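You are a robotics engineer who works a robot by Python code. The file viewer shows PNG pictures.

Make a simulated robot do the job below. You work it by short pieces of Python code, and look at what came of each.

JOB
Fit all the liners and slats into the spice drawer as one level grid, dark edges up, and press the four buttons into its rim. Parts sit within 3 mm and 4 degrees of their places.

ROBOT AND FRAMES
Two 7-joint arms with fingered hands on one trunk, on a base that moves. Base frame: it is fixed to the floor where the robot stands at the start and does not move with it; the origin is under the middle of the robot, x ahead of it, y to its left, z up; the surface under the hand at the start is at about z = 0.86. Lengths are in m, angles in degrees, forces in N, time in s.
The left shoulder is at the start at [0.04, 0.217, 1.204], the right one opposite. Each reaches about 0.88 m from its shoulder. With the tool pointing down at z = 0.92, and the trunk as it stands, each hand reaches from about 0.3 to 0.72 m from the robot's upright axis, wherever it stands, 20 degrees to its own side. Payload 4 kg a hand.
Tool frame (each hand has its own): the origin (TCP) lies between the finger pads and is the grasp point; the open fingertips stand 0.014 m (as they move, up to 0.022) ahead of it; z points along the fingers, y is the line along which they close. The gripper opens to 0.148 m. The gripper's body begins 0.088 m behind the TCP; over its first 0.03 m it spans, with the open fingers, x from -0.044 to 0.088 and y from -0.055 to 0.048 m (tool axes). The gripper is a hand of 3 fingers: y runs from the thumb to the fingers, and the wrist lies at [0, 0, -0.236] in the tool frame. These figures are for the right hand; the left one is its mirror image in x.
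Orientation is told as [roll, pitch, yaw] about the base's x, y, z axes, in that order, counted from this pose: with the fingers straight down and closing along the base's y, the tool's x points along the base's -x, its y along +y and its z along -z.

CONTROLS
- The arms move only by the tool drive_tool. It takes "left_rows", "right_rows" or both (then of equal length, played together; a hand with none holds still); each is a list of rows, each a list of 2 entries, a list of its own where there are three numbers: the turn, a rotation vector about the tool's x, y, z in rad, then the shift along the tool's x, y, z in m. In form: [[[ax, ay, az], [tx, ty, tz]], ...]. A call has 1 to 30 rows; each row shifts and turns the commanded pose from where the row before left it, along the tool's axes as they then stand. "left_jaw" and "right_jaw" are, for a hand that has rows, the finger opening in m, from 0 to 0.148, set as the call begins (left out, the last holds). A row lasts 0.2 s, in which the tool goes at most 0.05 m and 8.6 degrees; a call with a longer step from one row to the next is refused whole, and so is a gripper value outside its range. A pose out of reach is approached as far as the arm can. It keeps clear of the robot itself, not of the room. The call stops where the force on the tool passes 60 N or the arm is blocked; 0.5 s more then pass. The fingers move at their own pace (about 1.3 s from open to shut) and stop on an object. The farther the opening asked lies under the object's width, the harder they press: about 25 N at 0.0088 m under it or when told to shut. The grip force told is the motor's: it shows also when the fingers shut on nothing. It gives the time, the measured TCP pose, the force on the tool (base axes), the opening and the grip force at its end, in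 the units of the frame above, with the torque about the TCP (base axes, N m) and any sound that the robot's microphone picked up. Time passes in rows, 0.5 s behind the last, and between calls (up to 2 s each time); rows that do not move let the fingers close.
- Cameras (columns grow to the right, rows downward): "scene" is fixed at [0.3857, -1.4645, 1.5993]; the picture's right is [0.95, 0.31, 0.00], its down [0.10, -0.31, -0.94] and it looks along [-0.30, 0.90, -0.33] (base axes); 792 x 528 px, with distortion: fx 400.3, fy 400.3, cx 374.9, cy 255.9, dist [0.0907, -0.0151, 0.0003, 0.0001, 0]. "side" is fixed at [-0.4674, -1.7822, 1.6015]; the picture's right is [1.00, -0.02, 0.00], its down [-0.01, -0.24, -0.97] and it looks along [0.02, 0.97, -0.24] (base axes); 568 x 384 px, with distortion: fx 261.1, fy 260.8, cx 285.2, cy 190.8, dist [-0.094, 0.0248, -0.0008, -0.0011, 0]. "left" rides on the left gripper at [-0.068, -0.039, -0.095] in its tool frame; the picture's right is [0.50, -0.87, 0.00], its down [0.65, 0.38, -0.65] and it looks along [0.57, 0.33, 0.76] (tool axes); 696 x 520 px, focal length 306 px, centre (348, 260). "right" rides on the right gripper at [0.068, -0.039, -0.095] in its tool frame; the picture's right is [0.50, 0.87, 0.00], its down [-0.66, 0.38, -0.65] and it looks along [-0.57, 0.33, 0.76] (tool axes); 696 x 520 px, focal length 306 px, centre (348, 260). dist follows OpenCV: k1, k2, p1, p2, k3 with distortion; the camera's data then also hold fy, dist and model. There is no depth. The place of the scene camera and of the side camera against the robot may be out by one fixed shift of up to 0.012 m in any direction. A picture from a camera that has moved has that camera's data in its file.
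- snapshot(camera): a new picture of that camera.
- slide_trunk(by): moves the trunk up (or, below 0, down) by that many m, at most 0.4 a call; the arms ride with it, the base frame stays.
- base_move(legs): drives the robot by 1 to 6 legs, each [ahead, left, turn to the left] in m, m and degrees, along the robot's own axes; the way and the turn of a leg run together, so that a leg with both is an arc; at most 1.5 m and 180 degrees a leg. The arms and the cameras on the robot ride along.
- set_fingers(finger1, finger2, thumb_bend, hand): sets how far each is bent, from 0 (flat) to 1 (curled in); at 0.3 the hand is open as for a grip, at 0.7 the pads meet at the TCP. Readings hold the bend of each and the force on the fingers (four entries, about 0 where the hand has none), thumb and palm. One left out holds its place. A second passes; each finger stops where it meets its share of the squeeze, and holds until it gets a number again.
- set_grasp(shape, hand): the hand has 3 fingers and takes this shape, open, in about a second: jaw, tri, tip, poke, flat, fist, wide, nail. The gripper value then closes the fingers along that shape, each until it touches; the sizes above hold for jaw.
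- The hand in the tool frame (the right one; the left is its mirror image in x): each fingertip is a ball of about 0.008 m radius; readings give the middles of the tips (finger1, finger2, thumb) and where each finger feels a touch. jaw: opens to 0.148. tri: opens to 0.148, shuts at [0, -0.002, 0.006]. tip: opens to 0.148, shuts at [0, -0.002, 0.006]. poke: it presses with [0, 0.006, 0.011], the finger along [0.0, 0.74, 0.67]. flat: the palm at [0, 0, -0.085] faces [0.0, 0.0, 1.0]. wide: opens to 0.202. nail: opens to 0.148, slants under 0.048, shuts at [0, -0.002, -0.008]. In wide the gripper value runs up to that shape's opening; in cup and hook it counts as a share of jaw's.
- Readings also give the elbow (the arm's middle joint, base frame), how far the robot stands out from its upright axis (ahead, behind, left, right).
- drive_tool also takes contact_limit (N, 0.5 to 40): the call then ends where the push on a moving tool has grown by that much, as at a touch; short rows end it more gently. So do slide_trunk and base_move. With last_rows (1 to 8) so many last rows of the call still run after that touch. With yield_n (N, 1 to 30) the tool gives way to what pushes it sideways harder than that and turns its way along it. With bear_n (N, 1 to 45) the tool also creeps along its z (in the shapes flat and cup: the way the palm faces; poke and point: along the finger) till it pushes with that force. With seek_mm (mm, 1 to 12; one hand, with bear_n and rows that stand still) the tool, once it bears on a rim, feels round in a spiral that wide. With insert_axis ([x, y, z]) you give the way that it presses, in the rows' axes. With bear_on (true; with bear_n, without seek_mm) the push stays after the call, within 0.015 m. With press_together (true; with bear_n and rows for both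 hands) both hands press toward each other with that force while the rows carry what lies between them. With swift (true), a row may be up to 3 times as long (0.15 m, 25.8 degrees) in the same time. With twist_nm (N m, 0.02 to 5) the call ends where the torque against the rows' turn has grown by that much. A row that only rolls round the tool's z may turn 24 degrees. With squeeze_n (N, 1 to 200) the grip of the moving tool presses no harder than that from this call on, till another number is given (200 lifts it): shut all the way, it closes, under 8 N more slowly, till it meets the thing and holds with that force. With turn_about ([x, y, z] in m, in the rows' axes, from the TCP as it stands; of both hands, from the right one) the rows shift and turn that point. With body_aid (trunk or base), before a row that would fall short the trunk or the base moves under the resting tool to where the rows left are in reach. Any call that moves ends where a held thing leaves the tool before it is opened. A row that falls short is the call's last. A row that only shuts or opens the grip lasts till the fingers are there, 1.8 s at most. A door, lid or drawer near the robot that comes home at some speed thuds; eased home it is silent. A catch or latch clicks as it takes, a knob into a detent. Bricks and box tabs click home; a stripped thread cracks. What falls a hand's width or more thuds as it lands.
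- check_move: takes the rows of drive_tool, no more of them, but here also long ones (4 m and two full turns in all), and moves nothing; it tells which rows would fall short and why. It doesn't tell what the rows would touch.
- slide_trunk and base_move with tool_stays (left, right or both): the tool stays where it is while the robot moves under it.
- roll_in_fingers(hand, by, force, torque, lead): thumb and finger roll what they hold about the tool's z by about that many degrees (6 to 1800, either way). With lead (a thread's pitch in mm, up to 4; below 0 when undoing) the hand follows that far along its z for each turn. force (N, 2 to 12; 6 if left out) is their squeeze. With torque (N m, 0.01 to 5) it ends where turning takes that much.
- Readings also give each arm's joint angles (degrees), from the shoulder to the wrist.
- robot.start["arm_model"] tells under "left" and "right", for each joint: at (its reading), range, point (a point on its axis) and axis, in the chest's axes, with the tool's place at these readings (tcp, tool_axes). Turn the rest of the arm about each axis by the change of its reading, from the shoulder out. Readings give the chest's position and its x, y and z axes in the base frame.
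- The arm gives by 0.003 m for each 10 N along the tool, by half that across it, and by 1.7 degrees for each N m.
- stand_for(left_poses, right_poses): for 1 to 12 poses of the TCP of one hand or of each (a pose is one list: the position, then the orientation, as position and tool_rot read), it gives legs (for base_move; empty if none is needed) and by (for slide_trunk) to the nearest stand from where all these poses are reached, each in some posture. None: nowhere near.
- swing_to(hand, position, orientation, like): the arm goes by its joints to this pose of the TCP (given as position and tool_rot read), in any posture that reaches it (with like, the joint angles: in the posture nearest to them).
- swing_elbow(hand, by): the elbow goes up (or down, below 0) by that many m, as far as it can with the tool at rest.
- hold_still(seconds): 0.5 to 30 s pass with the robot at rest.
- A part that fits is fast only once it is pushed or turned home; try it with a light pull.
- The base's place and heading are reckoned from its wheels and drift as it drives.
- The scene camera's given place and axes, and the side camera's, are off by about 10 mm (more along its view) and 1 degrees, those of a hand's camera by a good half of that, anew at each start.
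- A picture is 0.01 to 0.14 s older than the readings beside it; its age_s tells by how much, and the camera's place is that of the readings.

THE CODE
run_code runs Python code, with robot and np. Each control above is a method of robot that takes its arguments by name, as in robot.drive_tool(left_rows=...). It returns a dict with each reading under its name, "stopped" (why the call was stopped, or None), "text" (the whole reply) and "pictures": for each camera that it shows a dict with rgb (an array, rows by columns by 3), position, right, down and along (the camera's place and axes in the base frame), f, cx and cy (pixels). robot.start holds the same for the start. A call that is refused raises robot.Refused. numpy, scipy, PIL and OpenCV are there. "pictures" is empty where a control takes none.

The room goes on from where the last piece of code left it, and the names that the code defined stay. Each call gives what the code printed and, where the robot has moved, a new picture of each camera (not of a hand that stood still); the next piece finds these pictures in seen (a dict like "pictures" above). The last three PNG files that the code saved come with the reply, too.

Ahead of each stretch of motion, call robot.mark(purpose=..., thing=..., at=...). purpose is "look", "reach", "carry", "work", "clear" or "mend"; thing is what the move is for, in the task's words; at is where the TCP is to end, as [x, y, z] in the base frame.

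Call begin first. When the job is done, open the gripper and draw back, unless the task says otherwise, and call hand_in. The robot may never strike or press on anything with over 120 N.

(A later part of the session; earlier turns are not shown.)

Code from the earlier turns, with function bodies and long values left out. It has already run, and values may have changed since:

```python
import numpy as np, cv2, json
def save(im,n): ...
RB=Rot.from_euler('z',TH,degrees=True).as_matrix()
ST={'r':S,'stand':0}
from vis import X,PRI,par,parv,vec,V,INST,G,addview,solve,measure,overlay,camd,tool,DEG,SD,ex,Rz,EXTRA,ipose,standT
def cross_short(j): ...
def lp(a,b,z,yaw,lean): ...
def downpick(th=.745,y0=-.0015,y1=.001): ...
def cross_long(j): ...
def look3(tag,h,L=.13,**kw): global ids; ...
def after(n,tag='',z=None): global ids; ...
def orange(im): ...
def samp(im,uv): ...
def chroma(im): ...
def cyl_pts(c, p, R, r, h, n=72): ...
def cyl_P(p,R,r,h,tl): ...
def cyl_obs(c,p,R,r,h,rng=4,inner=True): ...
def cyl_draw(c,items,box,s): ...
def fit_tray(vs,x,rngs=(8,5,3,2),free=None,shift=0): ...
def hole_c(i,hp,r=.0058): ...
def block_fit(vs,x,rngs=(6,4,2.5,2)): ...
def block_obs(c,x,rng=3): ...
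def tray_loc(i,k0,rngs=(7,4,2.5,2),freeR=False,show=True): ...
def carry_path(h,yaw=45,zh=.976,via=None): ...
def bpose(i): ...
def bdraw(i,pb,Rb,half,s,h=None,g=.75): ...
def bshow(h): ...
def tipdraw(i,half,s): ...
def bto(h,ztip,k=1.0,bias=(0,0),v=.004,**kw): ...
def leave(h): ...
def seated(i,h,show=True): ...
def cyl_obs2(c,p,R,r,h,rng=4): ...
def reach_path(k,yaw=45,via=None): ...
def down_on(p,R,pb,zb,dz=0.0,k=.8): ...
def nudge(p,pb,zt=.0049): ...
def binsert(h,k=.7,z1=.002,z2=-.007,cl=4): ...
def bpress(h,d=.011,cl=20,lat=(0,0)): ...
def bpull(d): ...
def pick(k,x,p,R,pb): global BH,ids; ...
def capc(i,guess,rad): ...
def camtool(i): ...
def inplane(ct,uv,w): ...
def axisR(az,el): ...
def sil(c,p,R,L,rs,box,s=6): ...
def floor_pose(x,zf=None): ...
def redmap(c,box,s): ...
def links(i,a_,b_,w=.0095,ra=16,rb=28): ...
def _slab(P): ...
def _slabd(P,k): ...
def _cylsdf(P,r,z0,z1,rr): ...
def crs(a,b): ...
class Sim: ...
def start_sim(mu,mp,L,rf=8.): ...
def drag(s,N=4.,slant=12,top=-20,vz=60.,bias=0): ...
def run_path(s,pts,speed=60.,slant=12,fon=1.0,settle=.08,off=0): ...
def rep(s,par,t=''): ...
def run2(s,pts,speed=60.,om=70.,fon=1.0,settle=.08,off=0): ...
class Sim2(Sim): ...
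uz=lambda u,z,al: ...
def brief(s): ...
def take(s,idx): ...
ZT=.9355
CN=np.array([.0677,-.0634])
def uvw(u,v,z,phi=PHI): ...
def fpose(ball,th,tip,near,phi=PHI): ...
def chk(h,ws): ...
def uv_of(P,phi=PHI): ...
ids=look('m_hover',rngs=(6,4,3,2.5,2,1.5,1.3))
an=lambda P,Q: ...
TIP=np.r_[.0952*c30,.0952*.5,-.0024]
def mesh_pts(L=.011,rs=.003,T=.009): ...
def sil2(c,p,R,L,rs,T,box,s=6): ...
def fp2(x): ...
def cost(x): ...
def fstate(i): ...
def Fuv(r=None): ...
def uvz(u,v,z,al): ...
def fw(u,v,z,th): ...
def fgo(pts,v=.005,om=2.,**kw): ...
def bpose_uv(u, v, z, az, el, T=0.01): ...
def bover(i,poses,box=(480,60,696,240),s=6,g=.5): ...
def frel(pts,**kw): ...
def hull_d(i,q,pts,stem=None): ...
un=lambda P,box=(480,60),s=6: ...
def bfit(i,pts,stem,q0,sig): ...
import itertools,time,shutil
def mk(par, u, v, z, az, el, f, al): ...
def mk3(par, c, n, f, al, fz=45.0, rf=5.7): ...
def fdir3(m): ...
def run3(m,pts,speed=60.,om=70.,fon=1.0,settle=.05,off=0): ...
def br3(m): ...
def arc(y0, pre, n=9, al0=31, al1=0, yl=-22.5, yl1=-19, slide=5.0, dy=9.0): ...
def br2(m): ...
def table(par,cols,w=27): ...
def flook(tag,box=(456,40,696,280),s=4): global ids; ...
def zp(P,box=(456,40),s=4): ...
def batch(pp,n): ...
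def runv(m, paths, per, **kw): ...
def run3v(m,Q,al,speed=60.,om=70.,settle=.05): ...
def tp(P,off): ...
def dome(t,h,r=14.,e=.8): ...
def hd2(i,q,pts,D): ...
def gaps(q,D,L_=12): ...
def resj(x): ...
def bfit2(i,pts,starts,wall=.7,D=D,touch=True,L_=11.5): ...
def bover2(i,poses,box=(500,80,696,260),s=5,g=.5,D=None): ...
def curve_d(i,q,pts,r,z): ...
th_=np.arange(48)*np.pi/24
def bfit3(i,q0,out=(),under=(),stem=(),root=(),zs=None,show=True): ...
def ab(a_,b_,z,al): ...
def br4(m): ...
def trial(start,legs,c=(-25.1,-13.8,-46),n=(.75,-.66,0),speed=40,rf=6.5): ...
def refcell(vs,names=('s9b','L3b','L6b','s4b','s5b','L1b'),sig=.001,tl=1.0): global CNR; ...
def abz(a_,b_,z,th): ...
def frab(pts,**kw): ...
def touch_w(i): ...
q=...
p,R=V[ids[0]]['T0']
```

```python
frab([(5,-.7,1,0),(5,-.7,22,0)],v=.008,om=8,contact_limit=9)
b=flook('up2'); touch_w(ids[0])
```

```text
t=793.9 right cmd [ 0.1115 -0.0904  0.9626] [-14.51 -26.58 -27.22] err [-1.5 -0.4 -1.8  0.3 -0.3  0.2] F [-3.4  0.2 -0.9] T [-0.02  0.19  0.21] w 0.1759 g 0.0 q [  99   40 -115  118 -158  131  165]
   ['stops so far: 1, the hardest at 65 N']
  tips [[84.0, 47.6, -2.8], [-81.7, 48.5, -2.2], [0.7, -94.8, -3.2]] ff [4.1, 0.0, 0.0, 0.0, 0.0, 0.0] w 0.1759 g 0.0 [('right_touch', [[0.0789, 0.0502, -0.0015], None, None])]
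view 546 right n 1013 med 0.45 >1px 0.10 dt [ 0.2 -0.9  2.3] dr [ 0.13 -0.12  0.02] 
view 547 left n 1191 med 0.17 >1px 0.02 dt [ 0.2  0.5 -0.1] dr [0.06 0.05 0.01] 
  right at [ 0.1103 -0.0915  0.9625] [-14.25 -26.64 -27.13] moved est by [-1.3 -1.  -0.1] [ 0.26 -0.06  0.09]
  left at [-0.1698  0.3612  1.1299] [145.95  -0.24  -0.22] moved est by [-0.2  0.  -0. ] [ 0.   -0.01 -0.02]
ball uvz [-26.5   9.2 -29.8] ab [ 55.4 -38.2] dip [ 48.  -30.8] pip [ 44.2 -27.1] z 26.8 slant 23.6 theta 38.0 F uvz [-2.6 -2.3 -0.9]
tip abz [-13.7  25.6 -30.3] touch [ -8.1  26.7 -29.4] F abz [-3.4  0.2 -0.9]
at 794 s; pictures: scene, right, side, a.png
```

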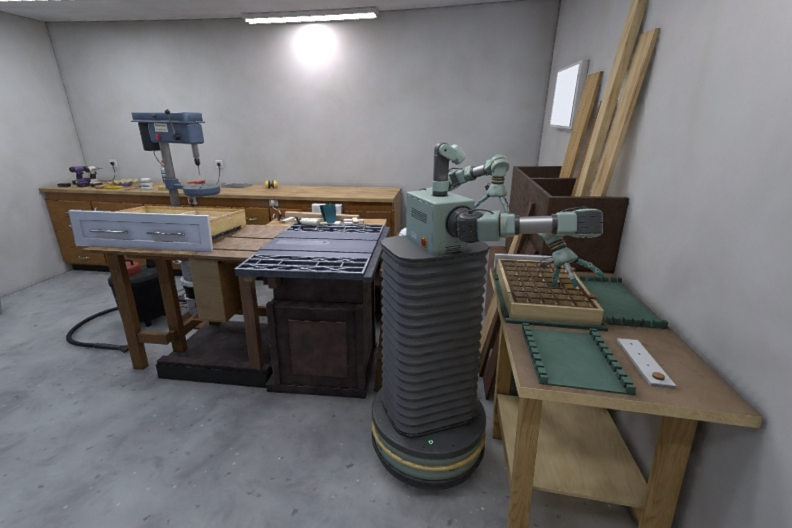

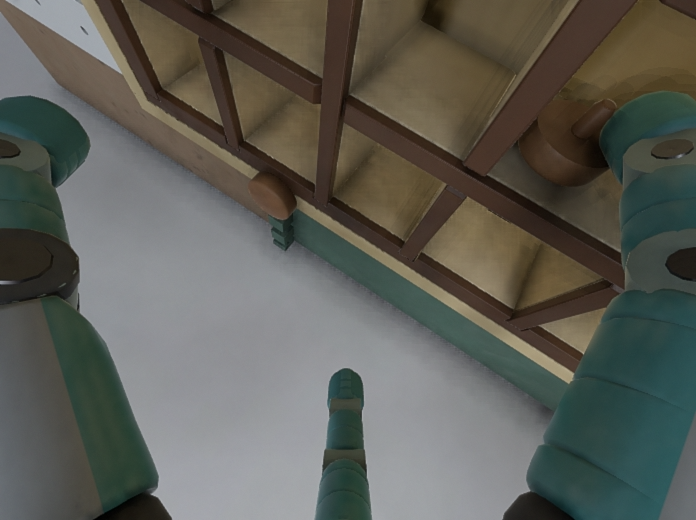

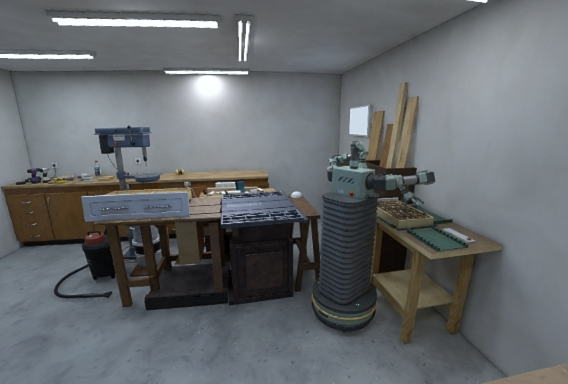

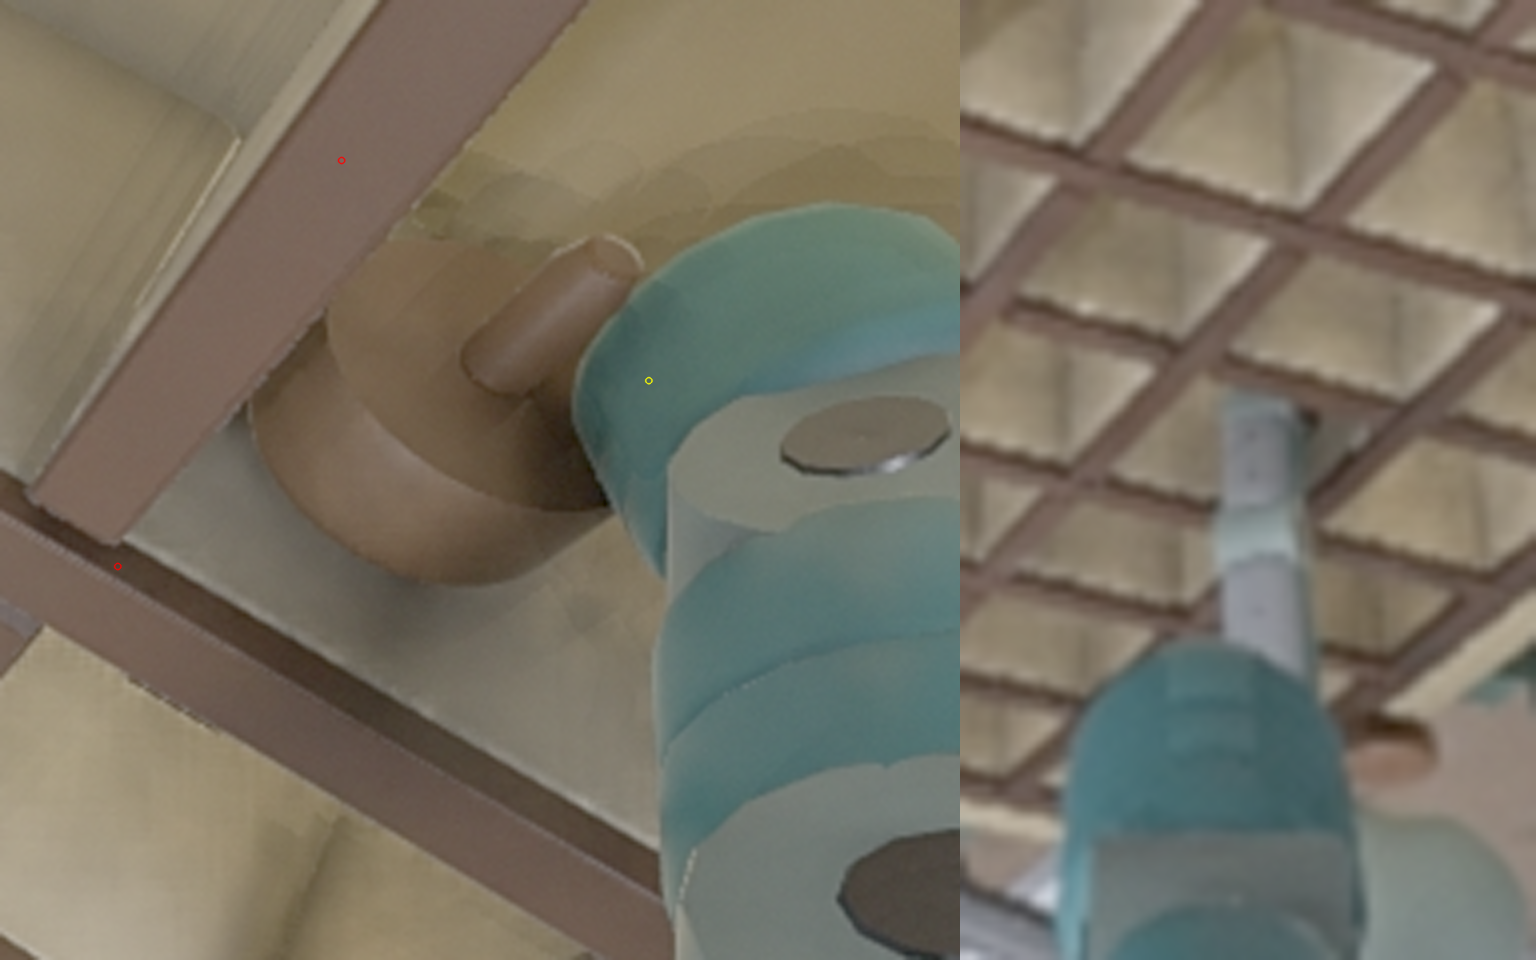

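```python
q=bfit3(ids[0],(-20,7,-26,-135,0),zp([(250,405),(262,460),(310,525),(380,570),(460,586),(520,574),(570,542),(410,238),(470,244),(520,264)]),zp([(328,320),(345,378),(395,440),(465,488),(540,511),(595,509)]),zp([(500,310),(555,256),(590,238),(620,238),(641,265),(560,360)]),zp([(461,355),(475,382),(505,394)]))
save(bover2(ids[0],[q],box=(500,50,696,220),s=6),'a.png')
```

```text
cost 14.2 q [ -18.     3.9  -26.3 -136.8    0.5] ab rel [-10.   15.5] n [ 1.   -0.03  0.01] gaps [-2.3  1.2 19.7 21.9 12.8] 
  res [ 0.   0.  -1.3 -1.9 -1.6 -0.5  0.2  0.   0.2 -0.2 -0.3  1.1  0.2  0.1  0.2  0.8  1.1  0.5 -0.3 -0.   0.1  0.8 -0.4  0.5 -0.3  0.1]
at 794 s; pictures: a.png
```

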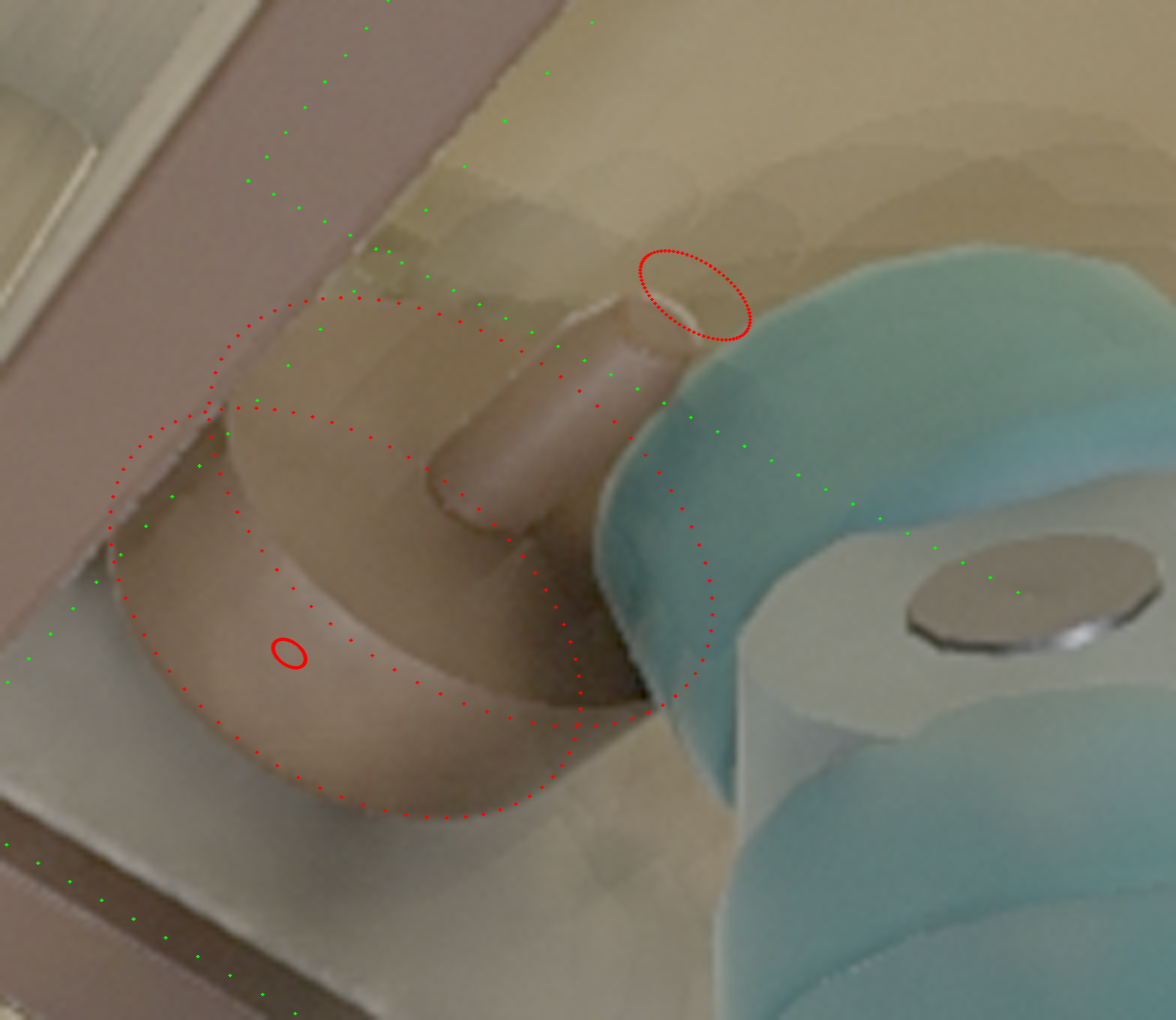

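```python
t0=time.time(); Sim2.T=8.5
def arc2(pre,slide,al0,al1,b0,b1,n=9,r=14.2):
    out=[]
    for tau in np.linspace(0,90,n+1):
        t=tau*DEG; nn=np.array([-np.cos(t),np.sin(t)]); tt=np.array([np.sin(t),np.cos(t)]); p=(r-pre)*nn-slide*tt
        out.append((p[0],-(b0+(b1-b0)*tau/90),p[1],al0+(al1-al0)*tau/90))
    return out
offs=np.array([(0,0,0),(1.2,0,1.2),(-1.2,0,-1.2),(1.2,0,-1.2),(-1.2,0,1.2)],float); pp=[(.35,.5,10),(.4,.8,10),(.5,.7,10)]; par=batch(pp,len(offs)); OFF=np.repeat(offs,len(pp),0)
for y0,lat,slide in ((-3,10.3,2.),(0,10.3,2.),(-3,10.3,4.)):
    m=mk3(par,(-8.55,-16.5,-20),(1,0,0),(-14.4,-16.5-lat,-20+y0),24); m.g=0; run3(m,[(-11,-16.5-lat,-20+y0,24)]); m.g=.05; cols=[]
    A=arc2(3.2,slide,24,-4,16.5+lat,13+lat)
    for pts in (A[:1],A[1:4],A[4:7],A[7:],[(1,-17,11,-4)],[(1,-8,11,-4)]):
        run3(m,pts,off=OFF); cols.append(br3(m))
    print(y0,lat,slide); table([(float(OFF[k,0]),float(OFF[k,2]))+q[:2] for k,q in enumerate(par)],cols,22)
print(time.time()-t0)
```

```text
-3 10.3 2.0
(0.0, 0.0, 0.35, 0.5) 0,-16,0 t1 a0 F4      |1,-16,2 t29 a0 F3     |3,-15,2 t60 a1 F4     |6,-14,0 t88 a12 F4    |10,-9,-0 t89 a60 F4   |10,0,-0 t90 a67 F4    
(0.0, 0.0, 0.4, 0.8) 0,-16,-1 t4 a0 F4     |1,-16,2 t29 a0 F4     |3,-15,2 t61 a1 F4     |6,-14,0 t88 a12 F4    |9,-9,-0 t90 a62 F4    |10,-0,-0 t90 a63 F4   
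(0.0, 0.0, 0.5, 0.7) -0,-16,-1 t8 a0 F4    |-0,-16,-0 t38 a0 F5   |2,-15,1 t63 a1 F4     |5,-15,0 t89 a11 F4    |9,-9,-0 t90 a67 F4    |10,-1,-0 t90 a61 F4   
(1.2, 1.2, 0.35, 0.5) 0,-16,1 t5 a1 F5      |2,-16,2 t37 a0 F4     |4,-15,2 t68 a1 F3     |8,-14,0 t89 a19 F2    |11,-8,-0 t90 a62 F2   |11,0,-0 t90 a71 F2    
(1.2, 1.2, 0.4, 0.8) 0,-16,-1 t10 a0 F5    |2,-16,2 t37 a1 F4     |4,-15,1 t70 a1 F4     |7,-14,0 t90 a20 F2    |11,-9,-0 t90 a65 F2   |11,0,-0 t90 a70 F3    
(1.2, 1.2, 0.5, 0.7) -0,-16,-1 t13 a1 F6   |0,-16,0 t47 a0 F5     |3,-16,1 t73 a1 F4     |6,-15,-0 t90 a32 F3   |10,-9,-0 t90 a70 F3   |11,-0,-0 t90 a62 F3   
(-1.2, -1.2, 0.35, 0.5) 0,-16,-1 t0 a0 F2     |1,-16,1 t23 a0 F3     |3,-15,2 t51 a1 F4     |5,-14,1 t80 a3 F5     |8,-9,-0 t89 a56 F5    |9,-0,-0 t89 a62 F5    
(-1.2, -1.2, 0.4, 0.8) 0,-16,-1 t0 a0 F2     |1,-16,1 t23 a0 F3     |2,-15,2 t53 a1 F4     |5,-15,1 t82 a3 F5     |8,-9,-0 t89 a54 F5    |9,-0,-0 t89 a61 F5    
(-1.2, -1.2, 0.5, 0.7) -0,-16,-2 t3 a0 F3    |-0,-16,-0 t31 a0 F3   |2,-15,1 t54 a1 F4     |4,-15,0 t84 a4 F5     |7,-10,0 t89 a20 F6    |8,-1,-0 t90 a59 F6    
(1.2, -1.2, 0.35, 0.5) 0,-16,-1 t0 a0 F5     |0,-16,0 t29 a0 F6     |3,-15,1 t58 a1 F5     |6,-15,0 t88 a12 F5    |9,-9,-0 t89 a69 F5    |10,-0,-0 t89 a67 F5   
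(1.2, -1.2, 0.4, 0.8) 0,-16,-2 t0 a0 F5     |0,-16,0 t30 a0 F6     |3,-15,2 t58 a1 F6     |6,-14,0 t88 a14 F5    |10,-9,-0 t89 a66 F5   |11,-0,-0 t89 a65 F6   
(1.2, -1.2, 0.5, 0.7) 0,-16,-2 t2 a0 F5     |-0,-16,-0 t31 a0 F6   |2,-15,1 t60 a1 F6     |5,-15,-0 t89 a16 F6   |9,-10,-0 t90 a72 F6   |10,-1,-0 t90 a64 F6   
(-1.2, 1.2, 0.35, 0.5) 0,-16,1 t6 a0 F2      |1,-16,2 t34 a0 F2     |4,-15,2 t60 a0 F2     |6,-14,0 t86 a3 F2     |9,-9,-0 t90 a56 F2    |9,0,-0 t90 a68 F2     
(-1.2, 1.2, 0.4, 0.8) 0,-16,0 t9 a0 F2      |1,-16,2 t36 a0 F2     |4,-15,2 t61 a0 F2     |6,-14,0 t87 a5 F2     |9,-9,-0 t90 a57 F2    |9,0,-0 t90 a66 F3     
(-1.2, 1.2, 0.5, 0.7) -0,-16,-0 t13 a0 F3   |-0,-16,-0 t43 a0 F3   |2,-16,1 t62 a0 F2     |4,-15,0 t89 a6 F2     |7,-10,-0 t90 a25 F3   |7,-1,-0 t90 a24 F3    
0 10.3 2.0
(0.0, 0.0, 0.35, 0.5) -0,-16,-3 t3 a0 F4    |-0,-16,-1 t29 a0 F4   |-0,-16,-0 t63 a0 F4   |2,-15,0 t86 a3 F4     |5,-9,-0 t90 a67 F4    |5,-1,-0 t90 a53 F4    
(0.0, 0.0, 0.4, 0.8) -0,-16,-3 t3 a0 F4    |-1,-16,-1 t32 a0 F4   |-0,-16,-0 t64 a1 F4   |3,-14,0 t87 a6 F4     |6,-9,-0 t90 a56 F4    |7,-0,-0 t90 a46 F4    
(0.0, 0.0, 0.5, 0.7) -0,-16,-4 t6 a0 F4    |-1,-16,-2 t34 a0 F4   |-0,-16,-0 t65 a1 F4   |2,-15,-0 t89 a7 F4    |6,-9,-0 t90 a67 F4    |7,-1,-0 t90 a42 F4    
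(1.2, 1.2, 0.35, 0.5) -0,-16,-3 t9 a1 F5    |-0,-16,-1 t38 a0 F4   |-0,-16,-0 t72 a1 F4   |2,-15,-0 t90 a83 F2   |5,-9,-0 t90 a73 F3    |6,-0,-0 t90 a61 F3    
(1.2, 1.2, 0.4, 0.8) -0,-16,-3 t8 a1 F5    |-0,-16,-1 t38 a1 F4   |2,-15,1 t67 a1 F3     |4,-14,-0 t90 a25 F3   |8,-9,-0 t90 a64 F3    |8,0,-0 t90 a73 F3     
(1.2, 1.2, 0.5, 0.7) -1,-16,-4 t12 a1 F6   |-1,-16,-1 t40 a1 F4   |-0,-16,-0 t76 a1 F4   |4,-15,-0 t90 a79 F3   |7,-9,-0 t90 a68 F3    |8,-0,-0 t90 a48 F3    
(-1.2, -1.2, 0.35, 0.5) -0,-16,-4 t1 a0 F2    |-1,-16,-1 t24 a0 F3   |-0,-15,-0 t53 a0 F4   |1,-15,0 t81 a2 F4     |4,-10,-0 t90 a39 F5   |5,-1,-0 t90 a46 F6    
(-1.2, -1.2, 0.4, 0.8) -0,-16,-4 t1 a0 F2    |-1,-16,-2 t24 a0 F3   |-0,-15,-0 t54 a0 F4   |2,-14,0 t80 a3 F5     |5,-9,-0 t90 a31 F6    |6,-1,-0 t90 a40 F6    
(-1.2, -1.2, 0.5, 0.7) -0,-16,-4 t2 a0 F2    |-1,-16,-2 t27 a0 F3   |-0,-15,-0 t54 a1 F4   |1,-15,-0 t87 a4 F5    |5,-10,-0 t90 a36 F6   |6,-1,-0 t90 a37 F6    
(1.2, -1.2, 0.35, 0.5) 0,-16,-5 t1 a0 F5     |-0,-16,-2 t22 a1 F5   |-0,-16,-0 t61 a1 F6   |1,-15,-0 t90 a32 F5   |5,-10,-0 t90 a76 F6   |6,-1,-0 t90 a63 F6    
(1.2, -1.2, 0.4, 0.8) -0,-16,-5 t2 a0 F5    |-1,-16,-2 t25 a1 F5   |-0,-16,-0 t62 a1 F6   |3,-14,-0 t89 a10 F5   |7,-9,-0 t90 a67 F6    |8,-0,-0 t90 a55 F6    
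(1.2, -1.2, 0.5, 0.7) -0,-16,-5 t2 a0 F5    |-1,-16,-2 t27 a1 F5   |-0,-16,-0 t62 a1 F6   |2,-15,-0 t90 a59 F6   |6,-10,-0 t90 a74 F6   |7,-1,-0 t90 a54 F6    
(-1.2, 1.2, 0.35, 0.5) -0,-16,-2 t8 a0 F2    |-0,-16,-0 t33 a0 F2   |-0,-16,-0 t62 a0 F2   |2,-15,0 t83 a1 F2     |4,-9,-0 t90 a45 F2    |5,-0,-0 t90 a44 F3    
(-1.2, 1.2, 0.4, 0.8) -0,-16,-3 t9 a0 F3    |-0,-16,-1 t35 a0 F2   |1,-15,1 t60 a0 F2     |3,-15,0 t88 a4 F2     |6,-9,-0 t90 a34 F3    |6,0,-0 t90 a53 F3     
(-1.2, 1.2, 0.5, 0.7) -1,-16,-3 t12 a0 F3   |-1,-16,-1 t38 a0 F2   |-0,-16,-0 t67 a0 F3   |2,-15,-0 t88 a4 F2    |5,-9,-0 t90 a47 F3    |6,-0,-0 t90 a34 F3    
-3 10.3 4.0
(0.0, 0.0, 0.35, 0.5) 0,-16,-2 t0 a0 F4     |1,-16,1 t20 a0 F3     |3,-15,2 t50 a0 F3     |5,-14,1 t81 a2 F3     |10,-8,-0 t89 a61 F4   |10,0,-0 t90 a69 F4    
(0.0, 0.0, 0.4, 0.8) 0,-16,-2 t0 a0 F4     |0,-16,1 t22 a0 F3     |2,-15,2 t52 a0 F3     |5,-14,1 t82 a2 F3     |9,-9,-0 t90 a64 F4    |10,-0,-0 t90 a65 F4   
(0.0, 0.0, 0.5, 0.7) 0,-16,-2 t1 a0 F4     |-0,-16,-0 t27 a0 F4   |2,-15,1 t54 a0 F3     |4,-15,0 t84 a3 F4     |9,-9,-0 t90 a70 F4    |10,-0,-0 t90 a60 F4   
(1.2, 1.2, 0.35, 0.5) 0,-16,-1 t0 a0 F5     |1,-16,1 t26 a0 F4     |3,-15,2 t59 a1 F3     |5,-14,0 t87 a5 F2     |10,-8,-0 t90 a69 F2   |11,0,-0 t90 a71 F2    
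(1.2, 1.2, 0.4, 0.8) 0,-16,-1 t1 a0 F5     |1,-16,1 t29 a0 F4     |3,-15,2 t60 a1 F3     |6,-14,0 t88 a8 F2     |11,-8,-0 t90 a68 F2   |11,1,-0 t90 a70 F3    
(1.2, 1.2, 0.5, 0.7) -0,-16,-2 t4 a0 F5    |-0,-16,-0 t35 a0 F5   |2,-15,1 t61 a1 F3     |4,-15,0 t89 a8 F2     |9,-9,-0 t90 a75 F3    |10,-0,-0 t90 a61 F3   
(-1.2, -1.2, 0.35, 0.5) 0,-16,-3 t0 a0 F2     |0,-16,1 t15 a0 F2     |2,-15,2 t42 a0 F3     |4,-14,1 t72 a1 F4     |8,-9,-0 t89 a55 F5    |9,-0,-0 t89 a63 F5    
(-1.2, -1.2, 0.4, 0.8) 0,-16,-3 t0 a0 F2     |0,-16,0 t17 a0 F2     |2,-15,2 t44 a0 F3     |4,-14,1 t73 a1 F4     |8,-9,-0 t89 a54 F5    |9,-0,-0 t89 a61 F5    
(-1.2, -1.2, 0.5, 0.7) 0,-16,-3 t0 a0 F2     |-0,-16,-0 t20 a0 F2   |1,-15,1 t46 a0 F3     |4,-14,1 t76 a1 F4     |8,-9,0 t89 a23 F6     |9,-1,-0 t90 a59 F6    
(1.2, -1.2, 0.35, 0.5) 0,-16,-4 t0 a0 F5     |0,-16,-0 t19 a0 F5    |2,-15,1 t47 a1 F5     |5,-15,0 t82 a3 F5     |9,-9,-0 t89 a70 F5    |10,-0,-0 t89 a66 F5   
(1.2, -1.2, 0.4, 0.8) 0,-16,-4 t0 a0 F5     |0,-16,-0 t20 a0 F5    |2,-15,2 t48 a1 F5     |5,-14,0 t84 a5 F5     |10,-9,-0 t89 a68 F5   |11,-0,-0 t89 a65 F6   
(1.2, -1.2, 0.5, 0.7) 0,-16,-4 t0 a0 F5     |-0,-16,-0 t18 a0 F5   |-0,-16,-0 t57 a1 F6   |3,-15,0 t86 a6 F5     |8,-9,-0 t90 a74 F6    |10,-1,-0 t90 a65 F6   
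(-1.2, 1.2, 0.35, 0.5) 0,-16,-0 t0 a0 F2     |1,-16,2 t24 a0 F1     |3,-15,2 t51 a0 F1     |5,-14,1 t78 a1 F1     |9,-8,-0 t90 a59 F2    |9,1,-0 t90 a68 F2     
(-1.2, 1.2, 0.4, 0.8) 0,-16,-1 t2 a0 F2     |1,-16,2 t25 a0 F1     |3,-15,2 t53 a0 F1     |5,-14,1 t80 a1 F2     |9,-8,-0 t90 a57 F2    |9,0,-0 t90 a67 F3     
(-1.2, 1.2, 0.5, 0.7) -0,-16,-1 t5 a0 F3    |1,-16,1 t29 a0 F2     |2,-15,2 t56 a0 F2     |5,-14,1 t82 a1 F2     |9,-9,-0 t90 a62 F3    |9,0,-0 t90 a64 F3     
43.105430603027344
at 794 s; pictures: none, as the robot has not moved
```

```python
frab([(-.2,1.2,22,0)],v=.010,om=8,contact_limit=9)
b=flook('up3'); touch_w(ids[0])
```

```text
t=795.5 right cmd [ 0.1101 -0.0903  0.9845] [-14.25 -26.64 -27.13] err [-1.6  0.7 -3.4  0.1 -0.1  0.2] F [-4.9  0.4 -2.2] T [-0.1   0.19  0.22] w 0.1758 g 0.1 q [ 102   40 -114  119 -156  133  163]
   ['stops so far: 1, the hardest at 65 N']
  tips [[81.8, 47.6, -1.6], [-81.7, 48.5, -2.2], [0.7, -94.8, -3.2]] ff [4.2, 0.0, 0.0, 0.0, 0.1, 0.0] w 0.1758 g 0.1 [('right_touch', [[0.0769, 0.0499, 0.0003], None, None])]
view 548 right n 904 med 0.39 >1px 0.08 dt [-0.8  0.3  1.4] dr [ 0.12 -0.23  0.08] 
view 549 left n 1207 med 0.16 >1px 0.02 dt [ 0.2  0.4 -0.1] dr [0.06 0.06 0.02] 
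  right at [ 0.1081 -0.0897  0.9844] [-14.21 -26.65 -27.23] moved est by [-1.9  0.6 -0. ] [ 0.03 -0.01 -0.09]
  left at [-0.1699  0.3612  1.1299] [145.95  -0.24  -0.22] moved est by [-0.1  0.   0. ] [ 0. -0. -0.]
ball uvz [-29.2   8.9  -7.9] ab [ 53.3 -36.5] dip [ 45.8 -29.1] pip [ 42.  -25.3] z 48.6 slant 23.7 theta 38.1 F uvz [-3.8 -3.2 -2.2]
tip abz [-13.5  26.5  -8.2] touch [-7.8 27.2 -7.8] F abz [-4.9  0.4 -2.2]
at 795 s; pictures: scene, right, side, a.png
```

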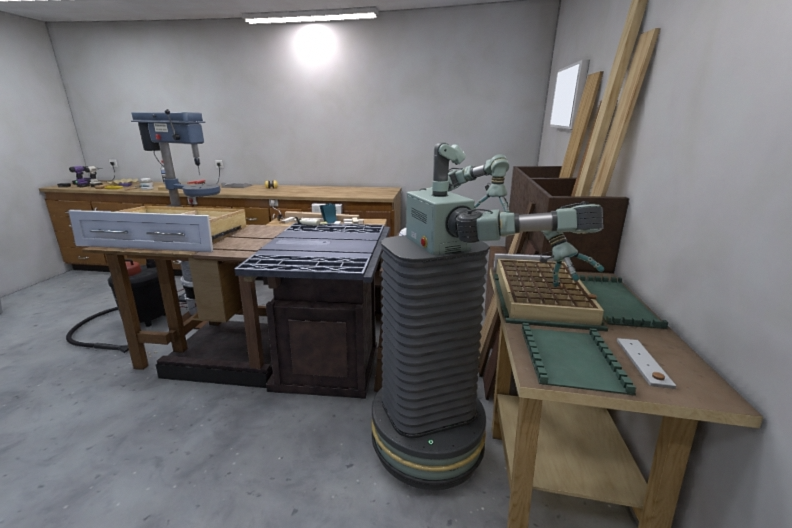

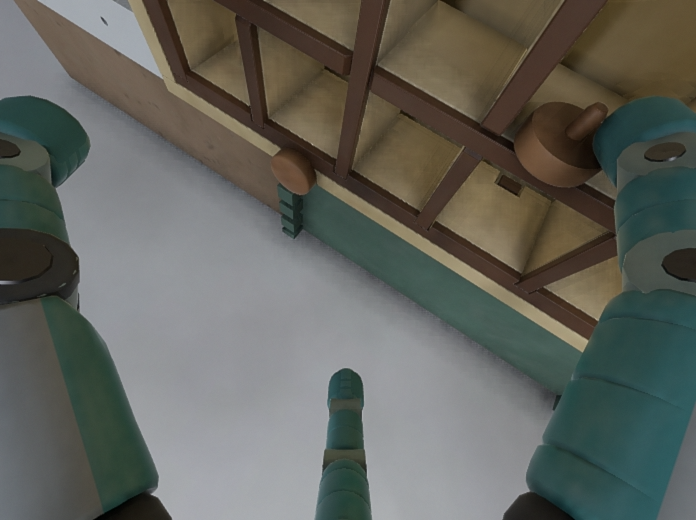

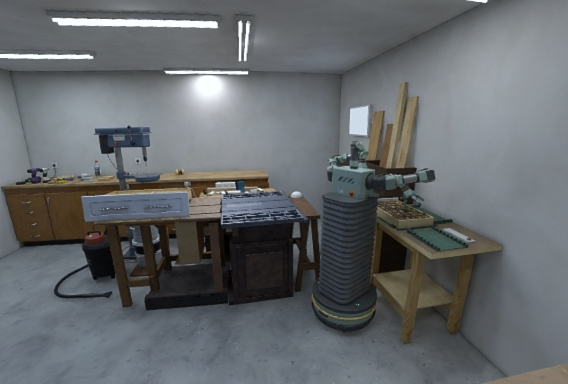

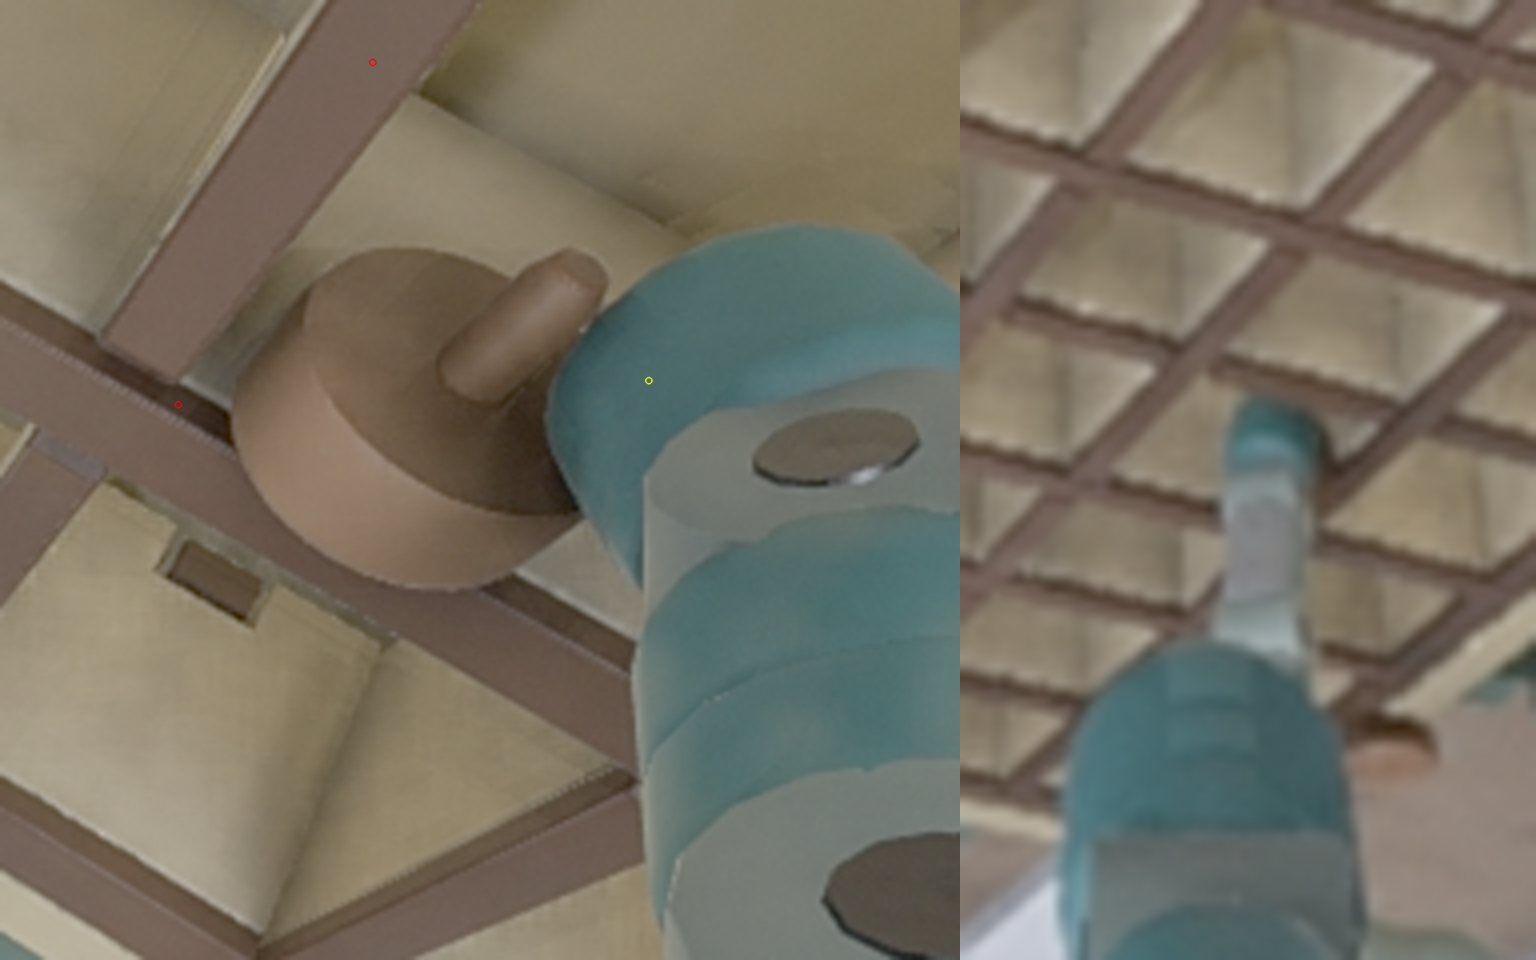

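```python
q=bfit3(ids[0],(-18,4,-5,-135,0),zp([(231,420),(245,475),(295,540),(365,580),(435,591),(490,584),(540,552),(245,375),(305,295),(350,256),(405,247),(470,260)]),zp([(304,330),(322,385),(375,450),(445,495),(510,514),(570,512)]),zp([(480,312),(535,262),(570,249),(598,258),(607,280),(545,358)]),zp([(439,365),(452,392),(485,404)]))
save(bover2(ids[0],[q],box=(480,60,696,230),s=6),'a.png')
A=arc2(3.2,2.5,24,-4,26.8,23.3); print(np.round(A,1))
chk('right',[fw(*abz(a_+.6,-y_,z_,al+14.4)) for a_,y_,z_,al in A]+[fw(*abz(1.6,8,11,10.4))])
```

```text
cost 31.6 q [ -19.     4.7   -5.5 -135.4    0.4] ab rel [-10.1  16.8] n [ 1.   -0.01  0.01] gaps [-2.2  2.7 40.5 22.  13.9] 
  res [ 0.  -0.8 -2.1 -3.  -2.5 -0.9 -0.3  0.1  1.8  1.2 -0.2 -0.9 -1.   0.6  0.6  0.4  0.6  1.   1.4 -0.3 -0.5  0.8  0.6  1.2 -0.2  0.7 -0.4 -0.3]
[[-11.  -26.8  -2.5  24. ]
 [-11.3 -26.4  -0.6  20.9]
 [-11.2 -26.    1.4  17.8]
 [-10.8 -25.6   3.3  14.7]
 [-10.  -25.2   5.2  11.6]
 [ -9.  -24.9   6.8   8.4]
 [ -7.7 -24.5   8.3   5.3]
 [ -6.1 -24.1   9.5   2.2]
 [ -4.4 -23.7  10.4  -0.9]
 [ -2.5 -23.3  11.   -4. ]]
2 | every row is in reach
at 795 s; pictures: scene, side, a.png
```

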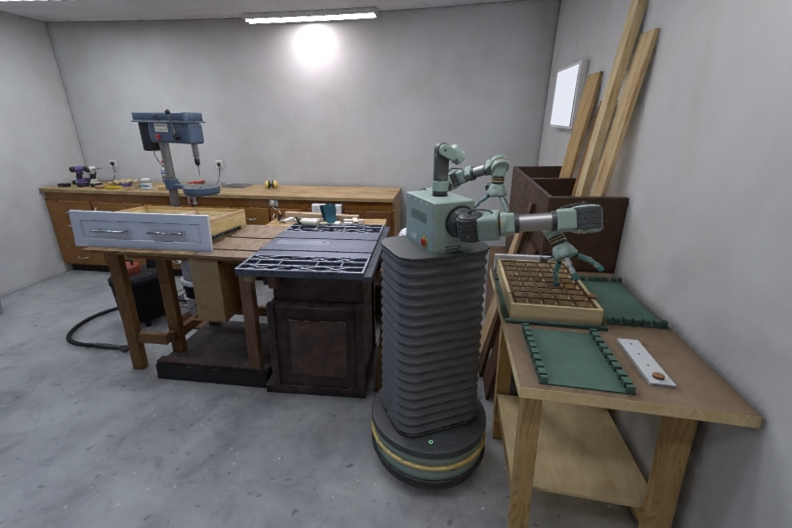

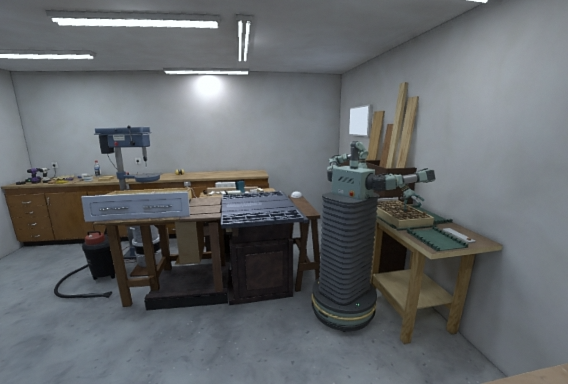

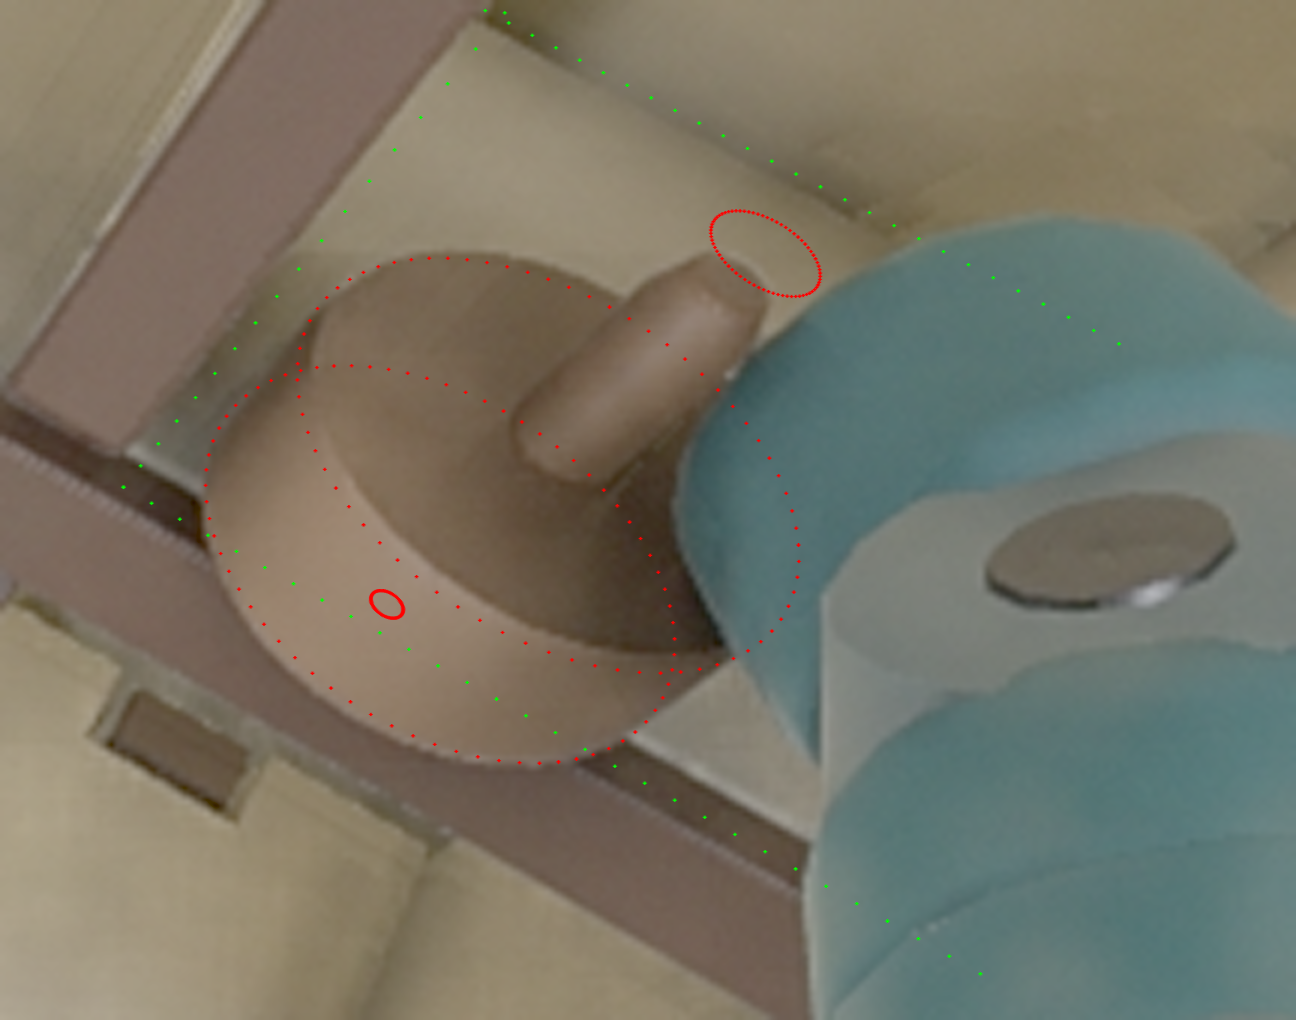

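```python
def arcp(tau): t=tau*DEG; rho=13.5+1.5*np.sin(t)**2; return np.array([1.4-rho*np.cos(t)-3*np.sin(t),26.8-.03*tau,rho*np.sin(t)-3*np.cos(t),38-.31*tau])
c0=np.array([-12.1,26.8,-6.9,38])
frab([arcp(t)-c0 for t in (0,10,20,30,40)],v=.008,om=6,contact_limit=9)
b=flook('tip40'); touch_w(ids[0]); print(arcp(40))
```

```text
t=796.9 right cmd [ 0.1163 -0.0982  0.9804] [-14.21 -17.89 -18.46] err [-0.4  0.9  0.2 -0.2  0.   0. ] F [-3.7  0.3  1.8] T [0.14 0.28 0.19] w 0.1754 g 0.0 q [  99   49 -105  116 -148  124  157]
   ['stops so far: 1, the hardest at 65 N']
  tips [[81.8, 47.6, -1.6], [-81.7, 48.5, -2.2], [0.7, -94.8, -3.2]] ff [3.8, 0.0, 0.1, 0.0, 0.0, 0.1] w 0.1754 g 0.0 [('right_touch', [[0.08, 0.0502, 0.0039], None, None])]
view 550 right n 1034 med 0.41 >1px 0.12 dt [-0.8 -0.2  0.8] dr [ 0.09 -0.29 -0.01] 
view 551 left n 1210 med 0.17 >1px 0.01 dt [ 0.2  0.4 -0.1] dr [0.06 0.06 0.01] 
  right at [ 0.1167 -0.0976  0.9821] [-14.46 -17.7  -18.58] moved est by [0.4 0.6 1.7] [-0.25  0.19 -0.12]
  left at [-0.1698  0.3611  1.1298] [145.96  -0.25  -0.21] moved est by [ 0.1 -0.1 -0.1] [ 0.01 -0.01  0.01]
ball uvz [-28.    9.7   7.6] ab [ 54.8 -36.7] dip [ 51.  -33.2] pip [ 52.1 -34.6] z 66.2 slant 11.3 theta 25.7 F uvz [-2.9 -2.4  1.8]
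tip abz [-12.1  26.4   7.1] touch [-8.  26.8  2.3] F abz [-3.7  0.3  1.8]
[-11.3447  25.6      6.7779  25.6   ]
at 797 s; pictures: scene, right, side, a.png
```

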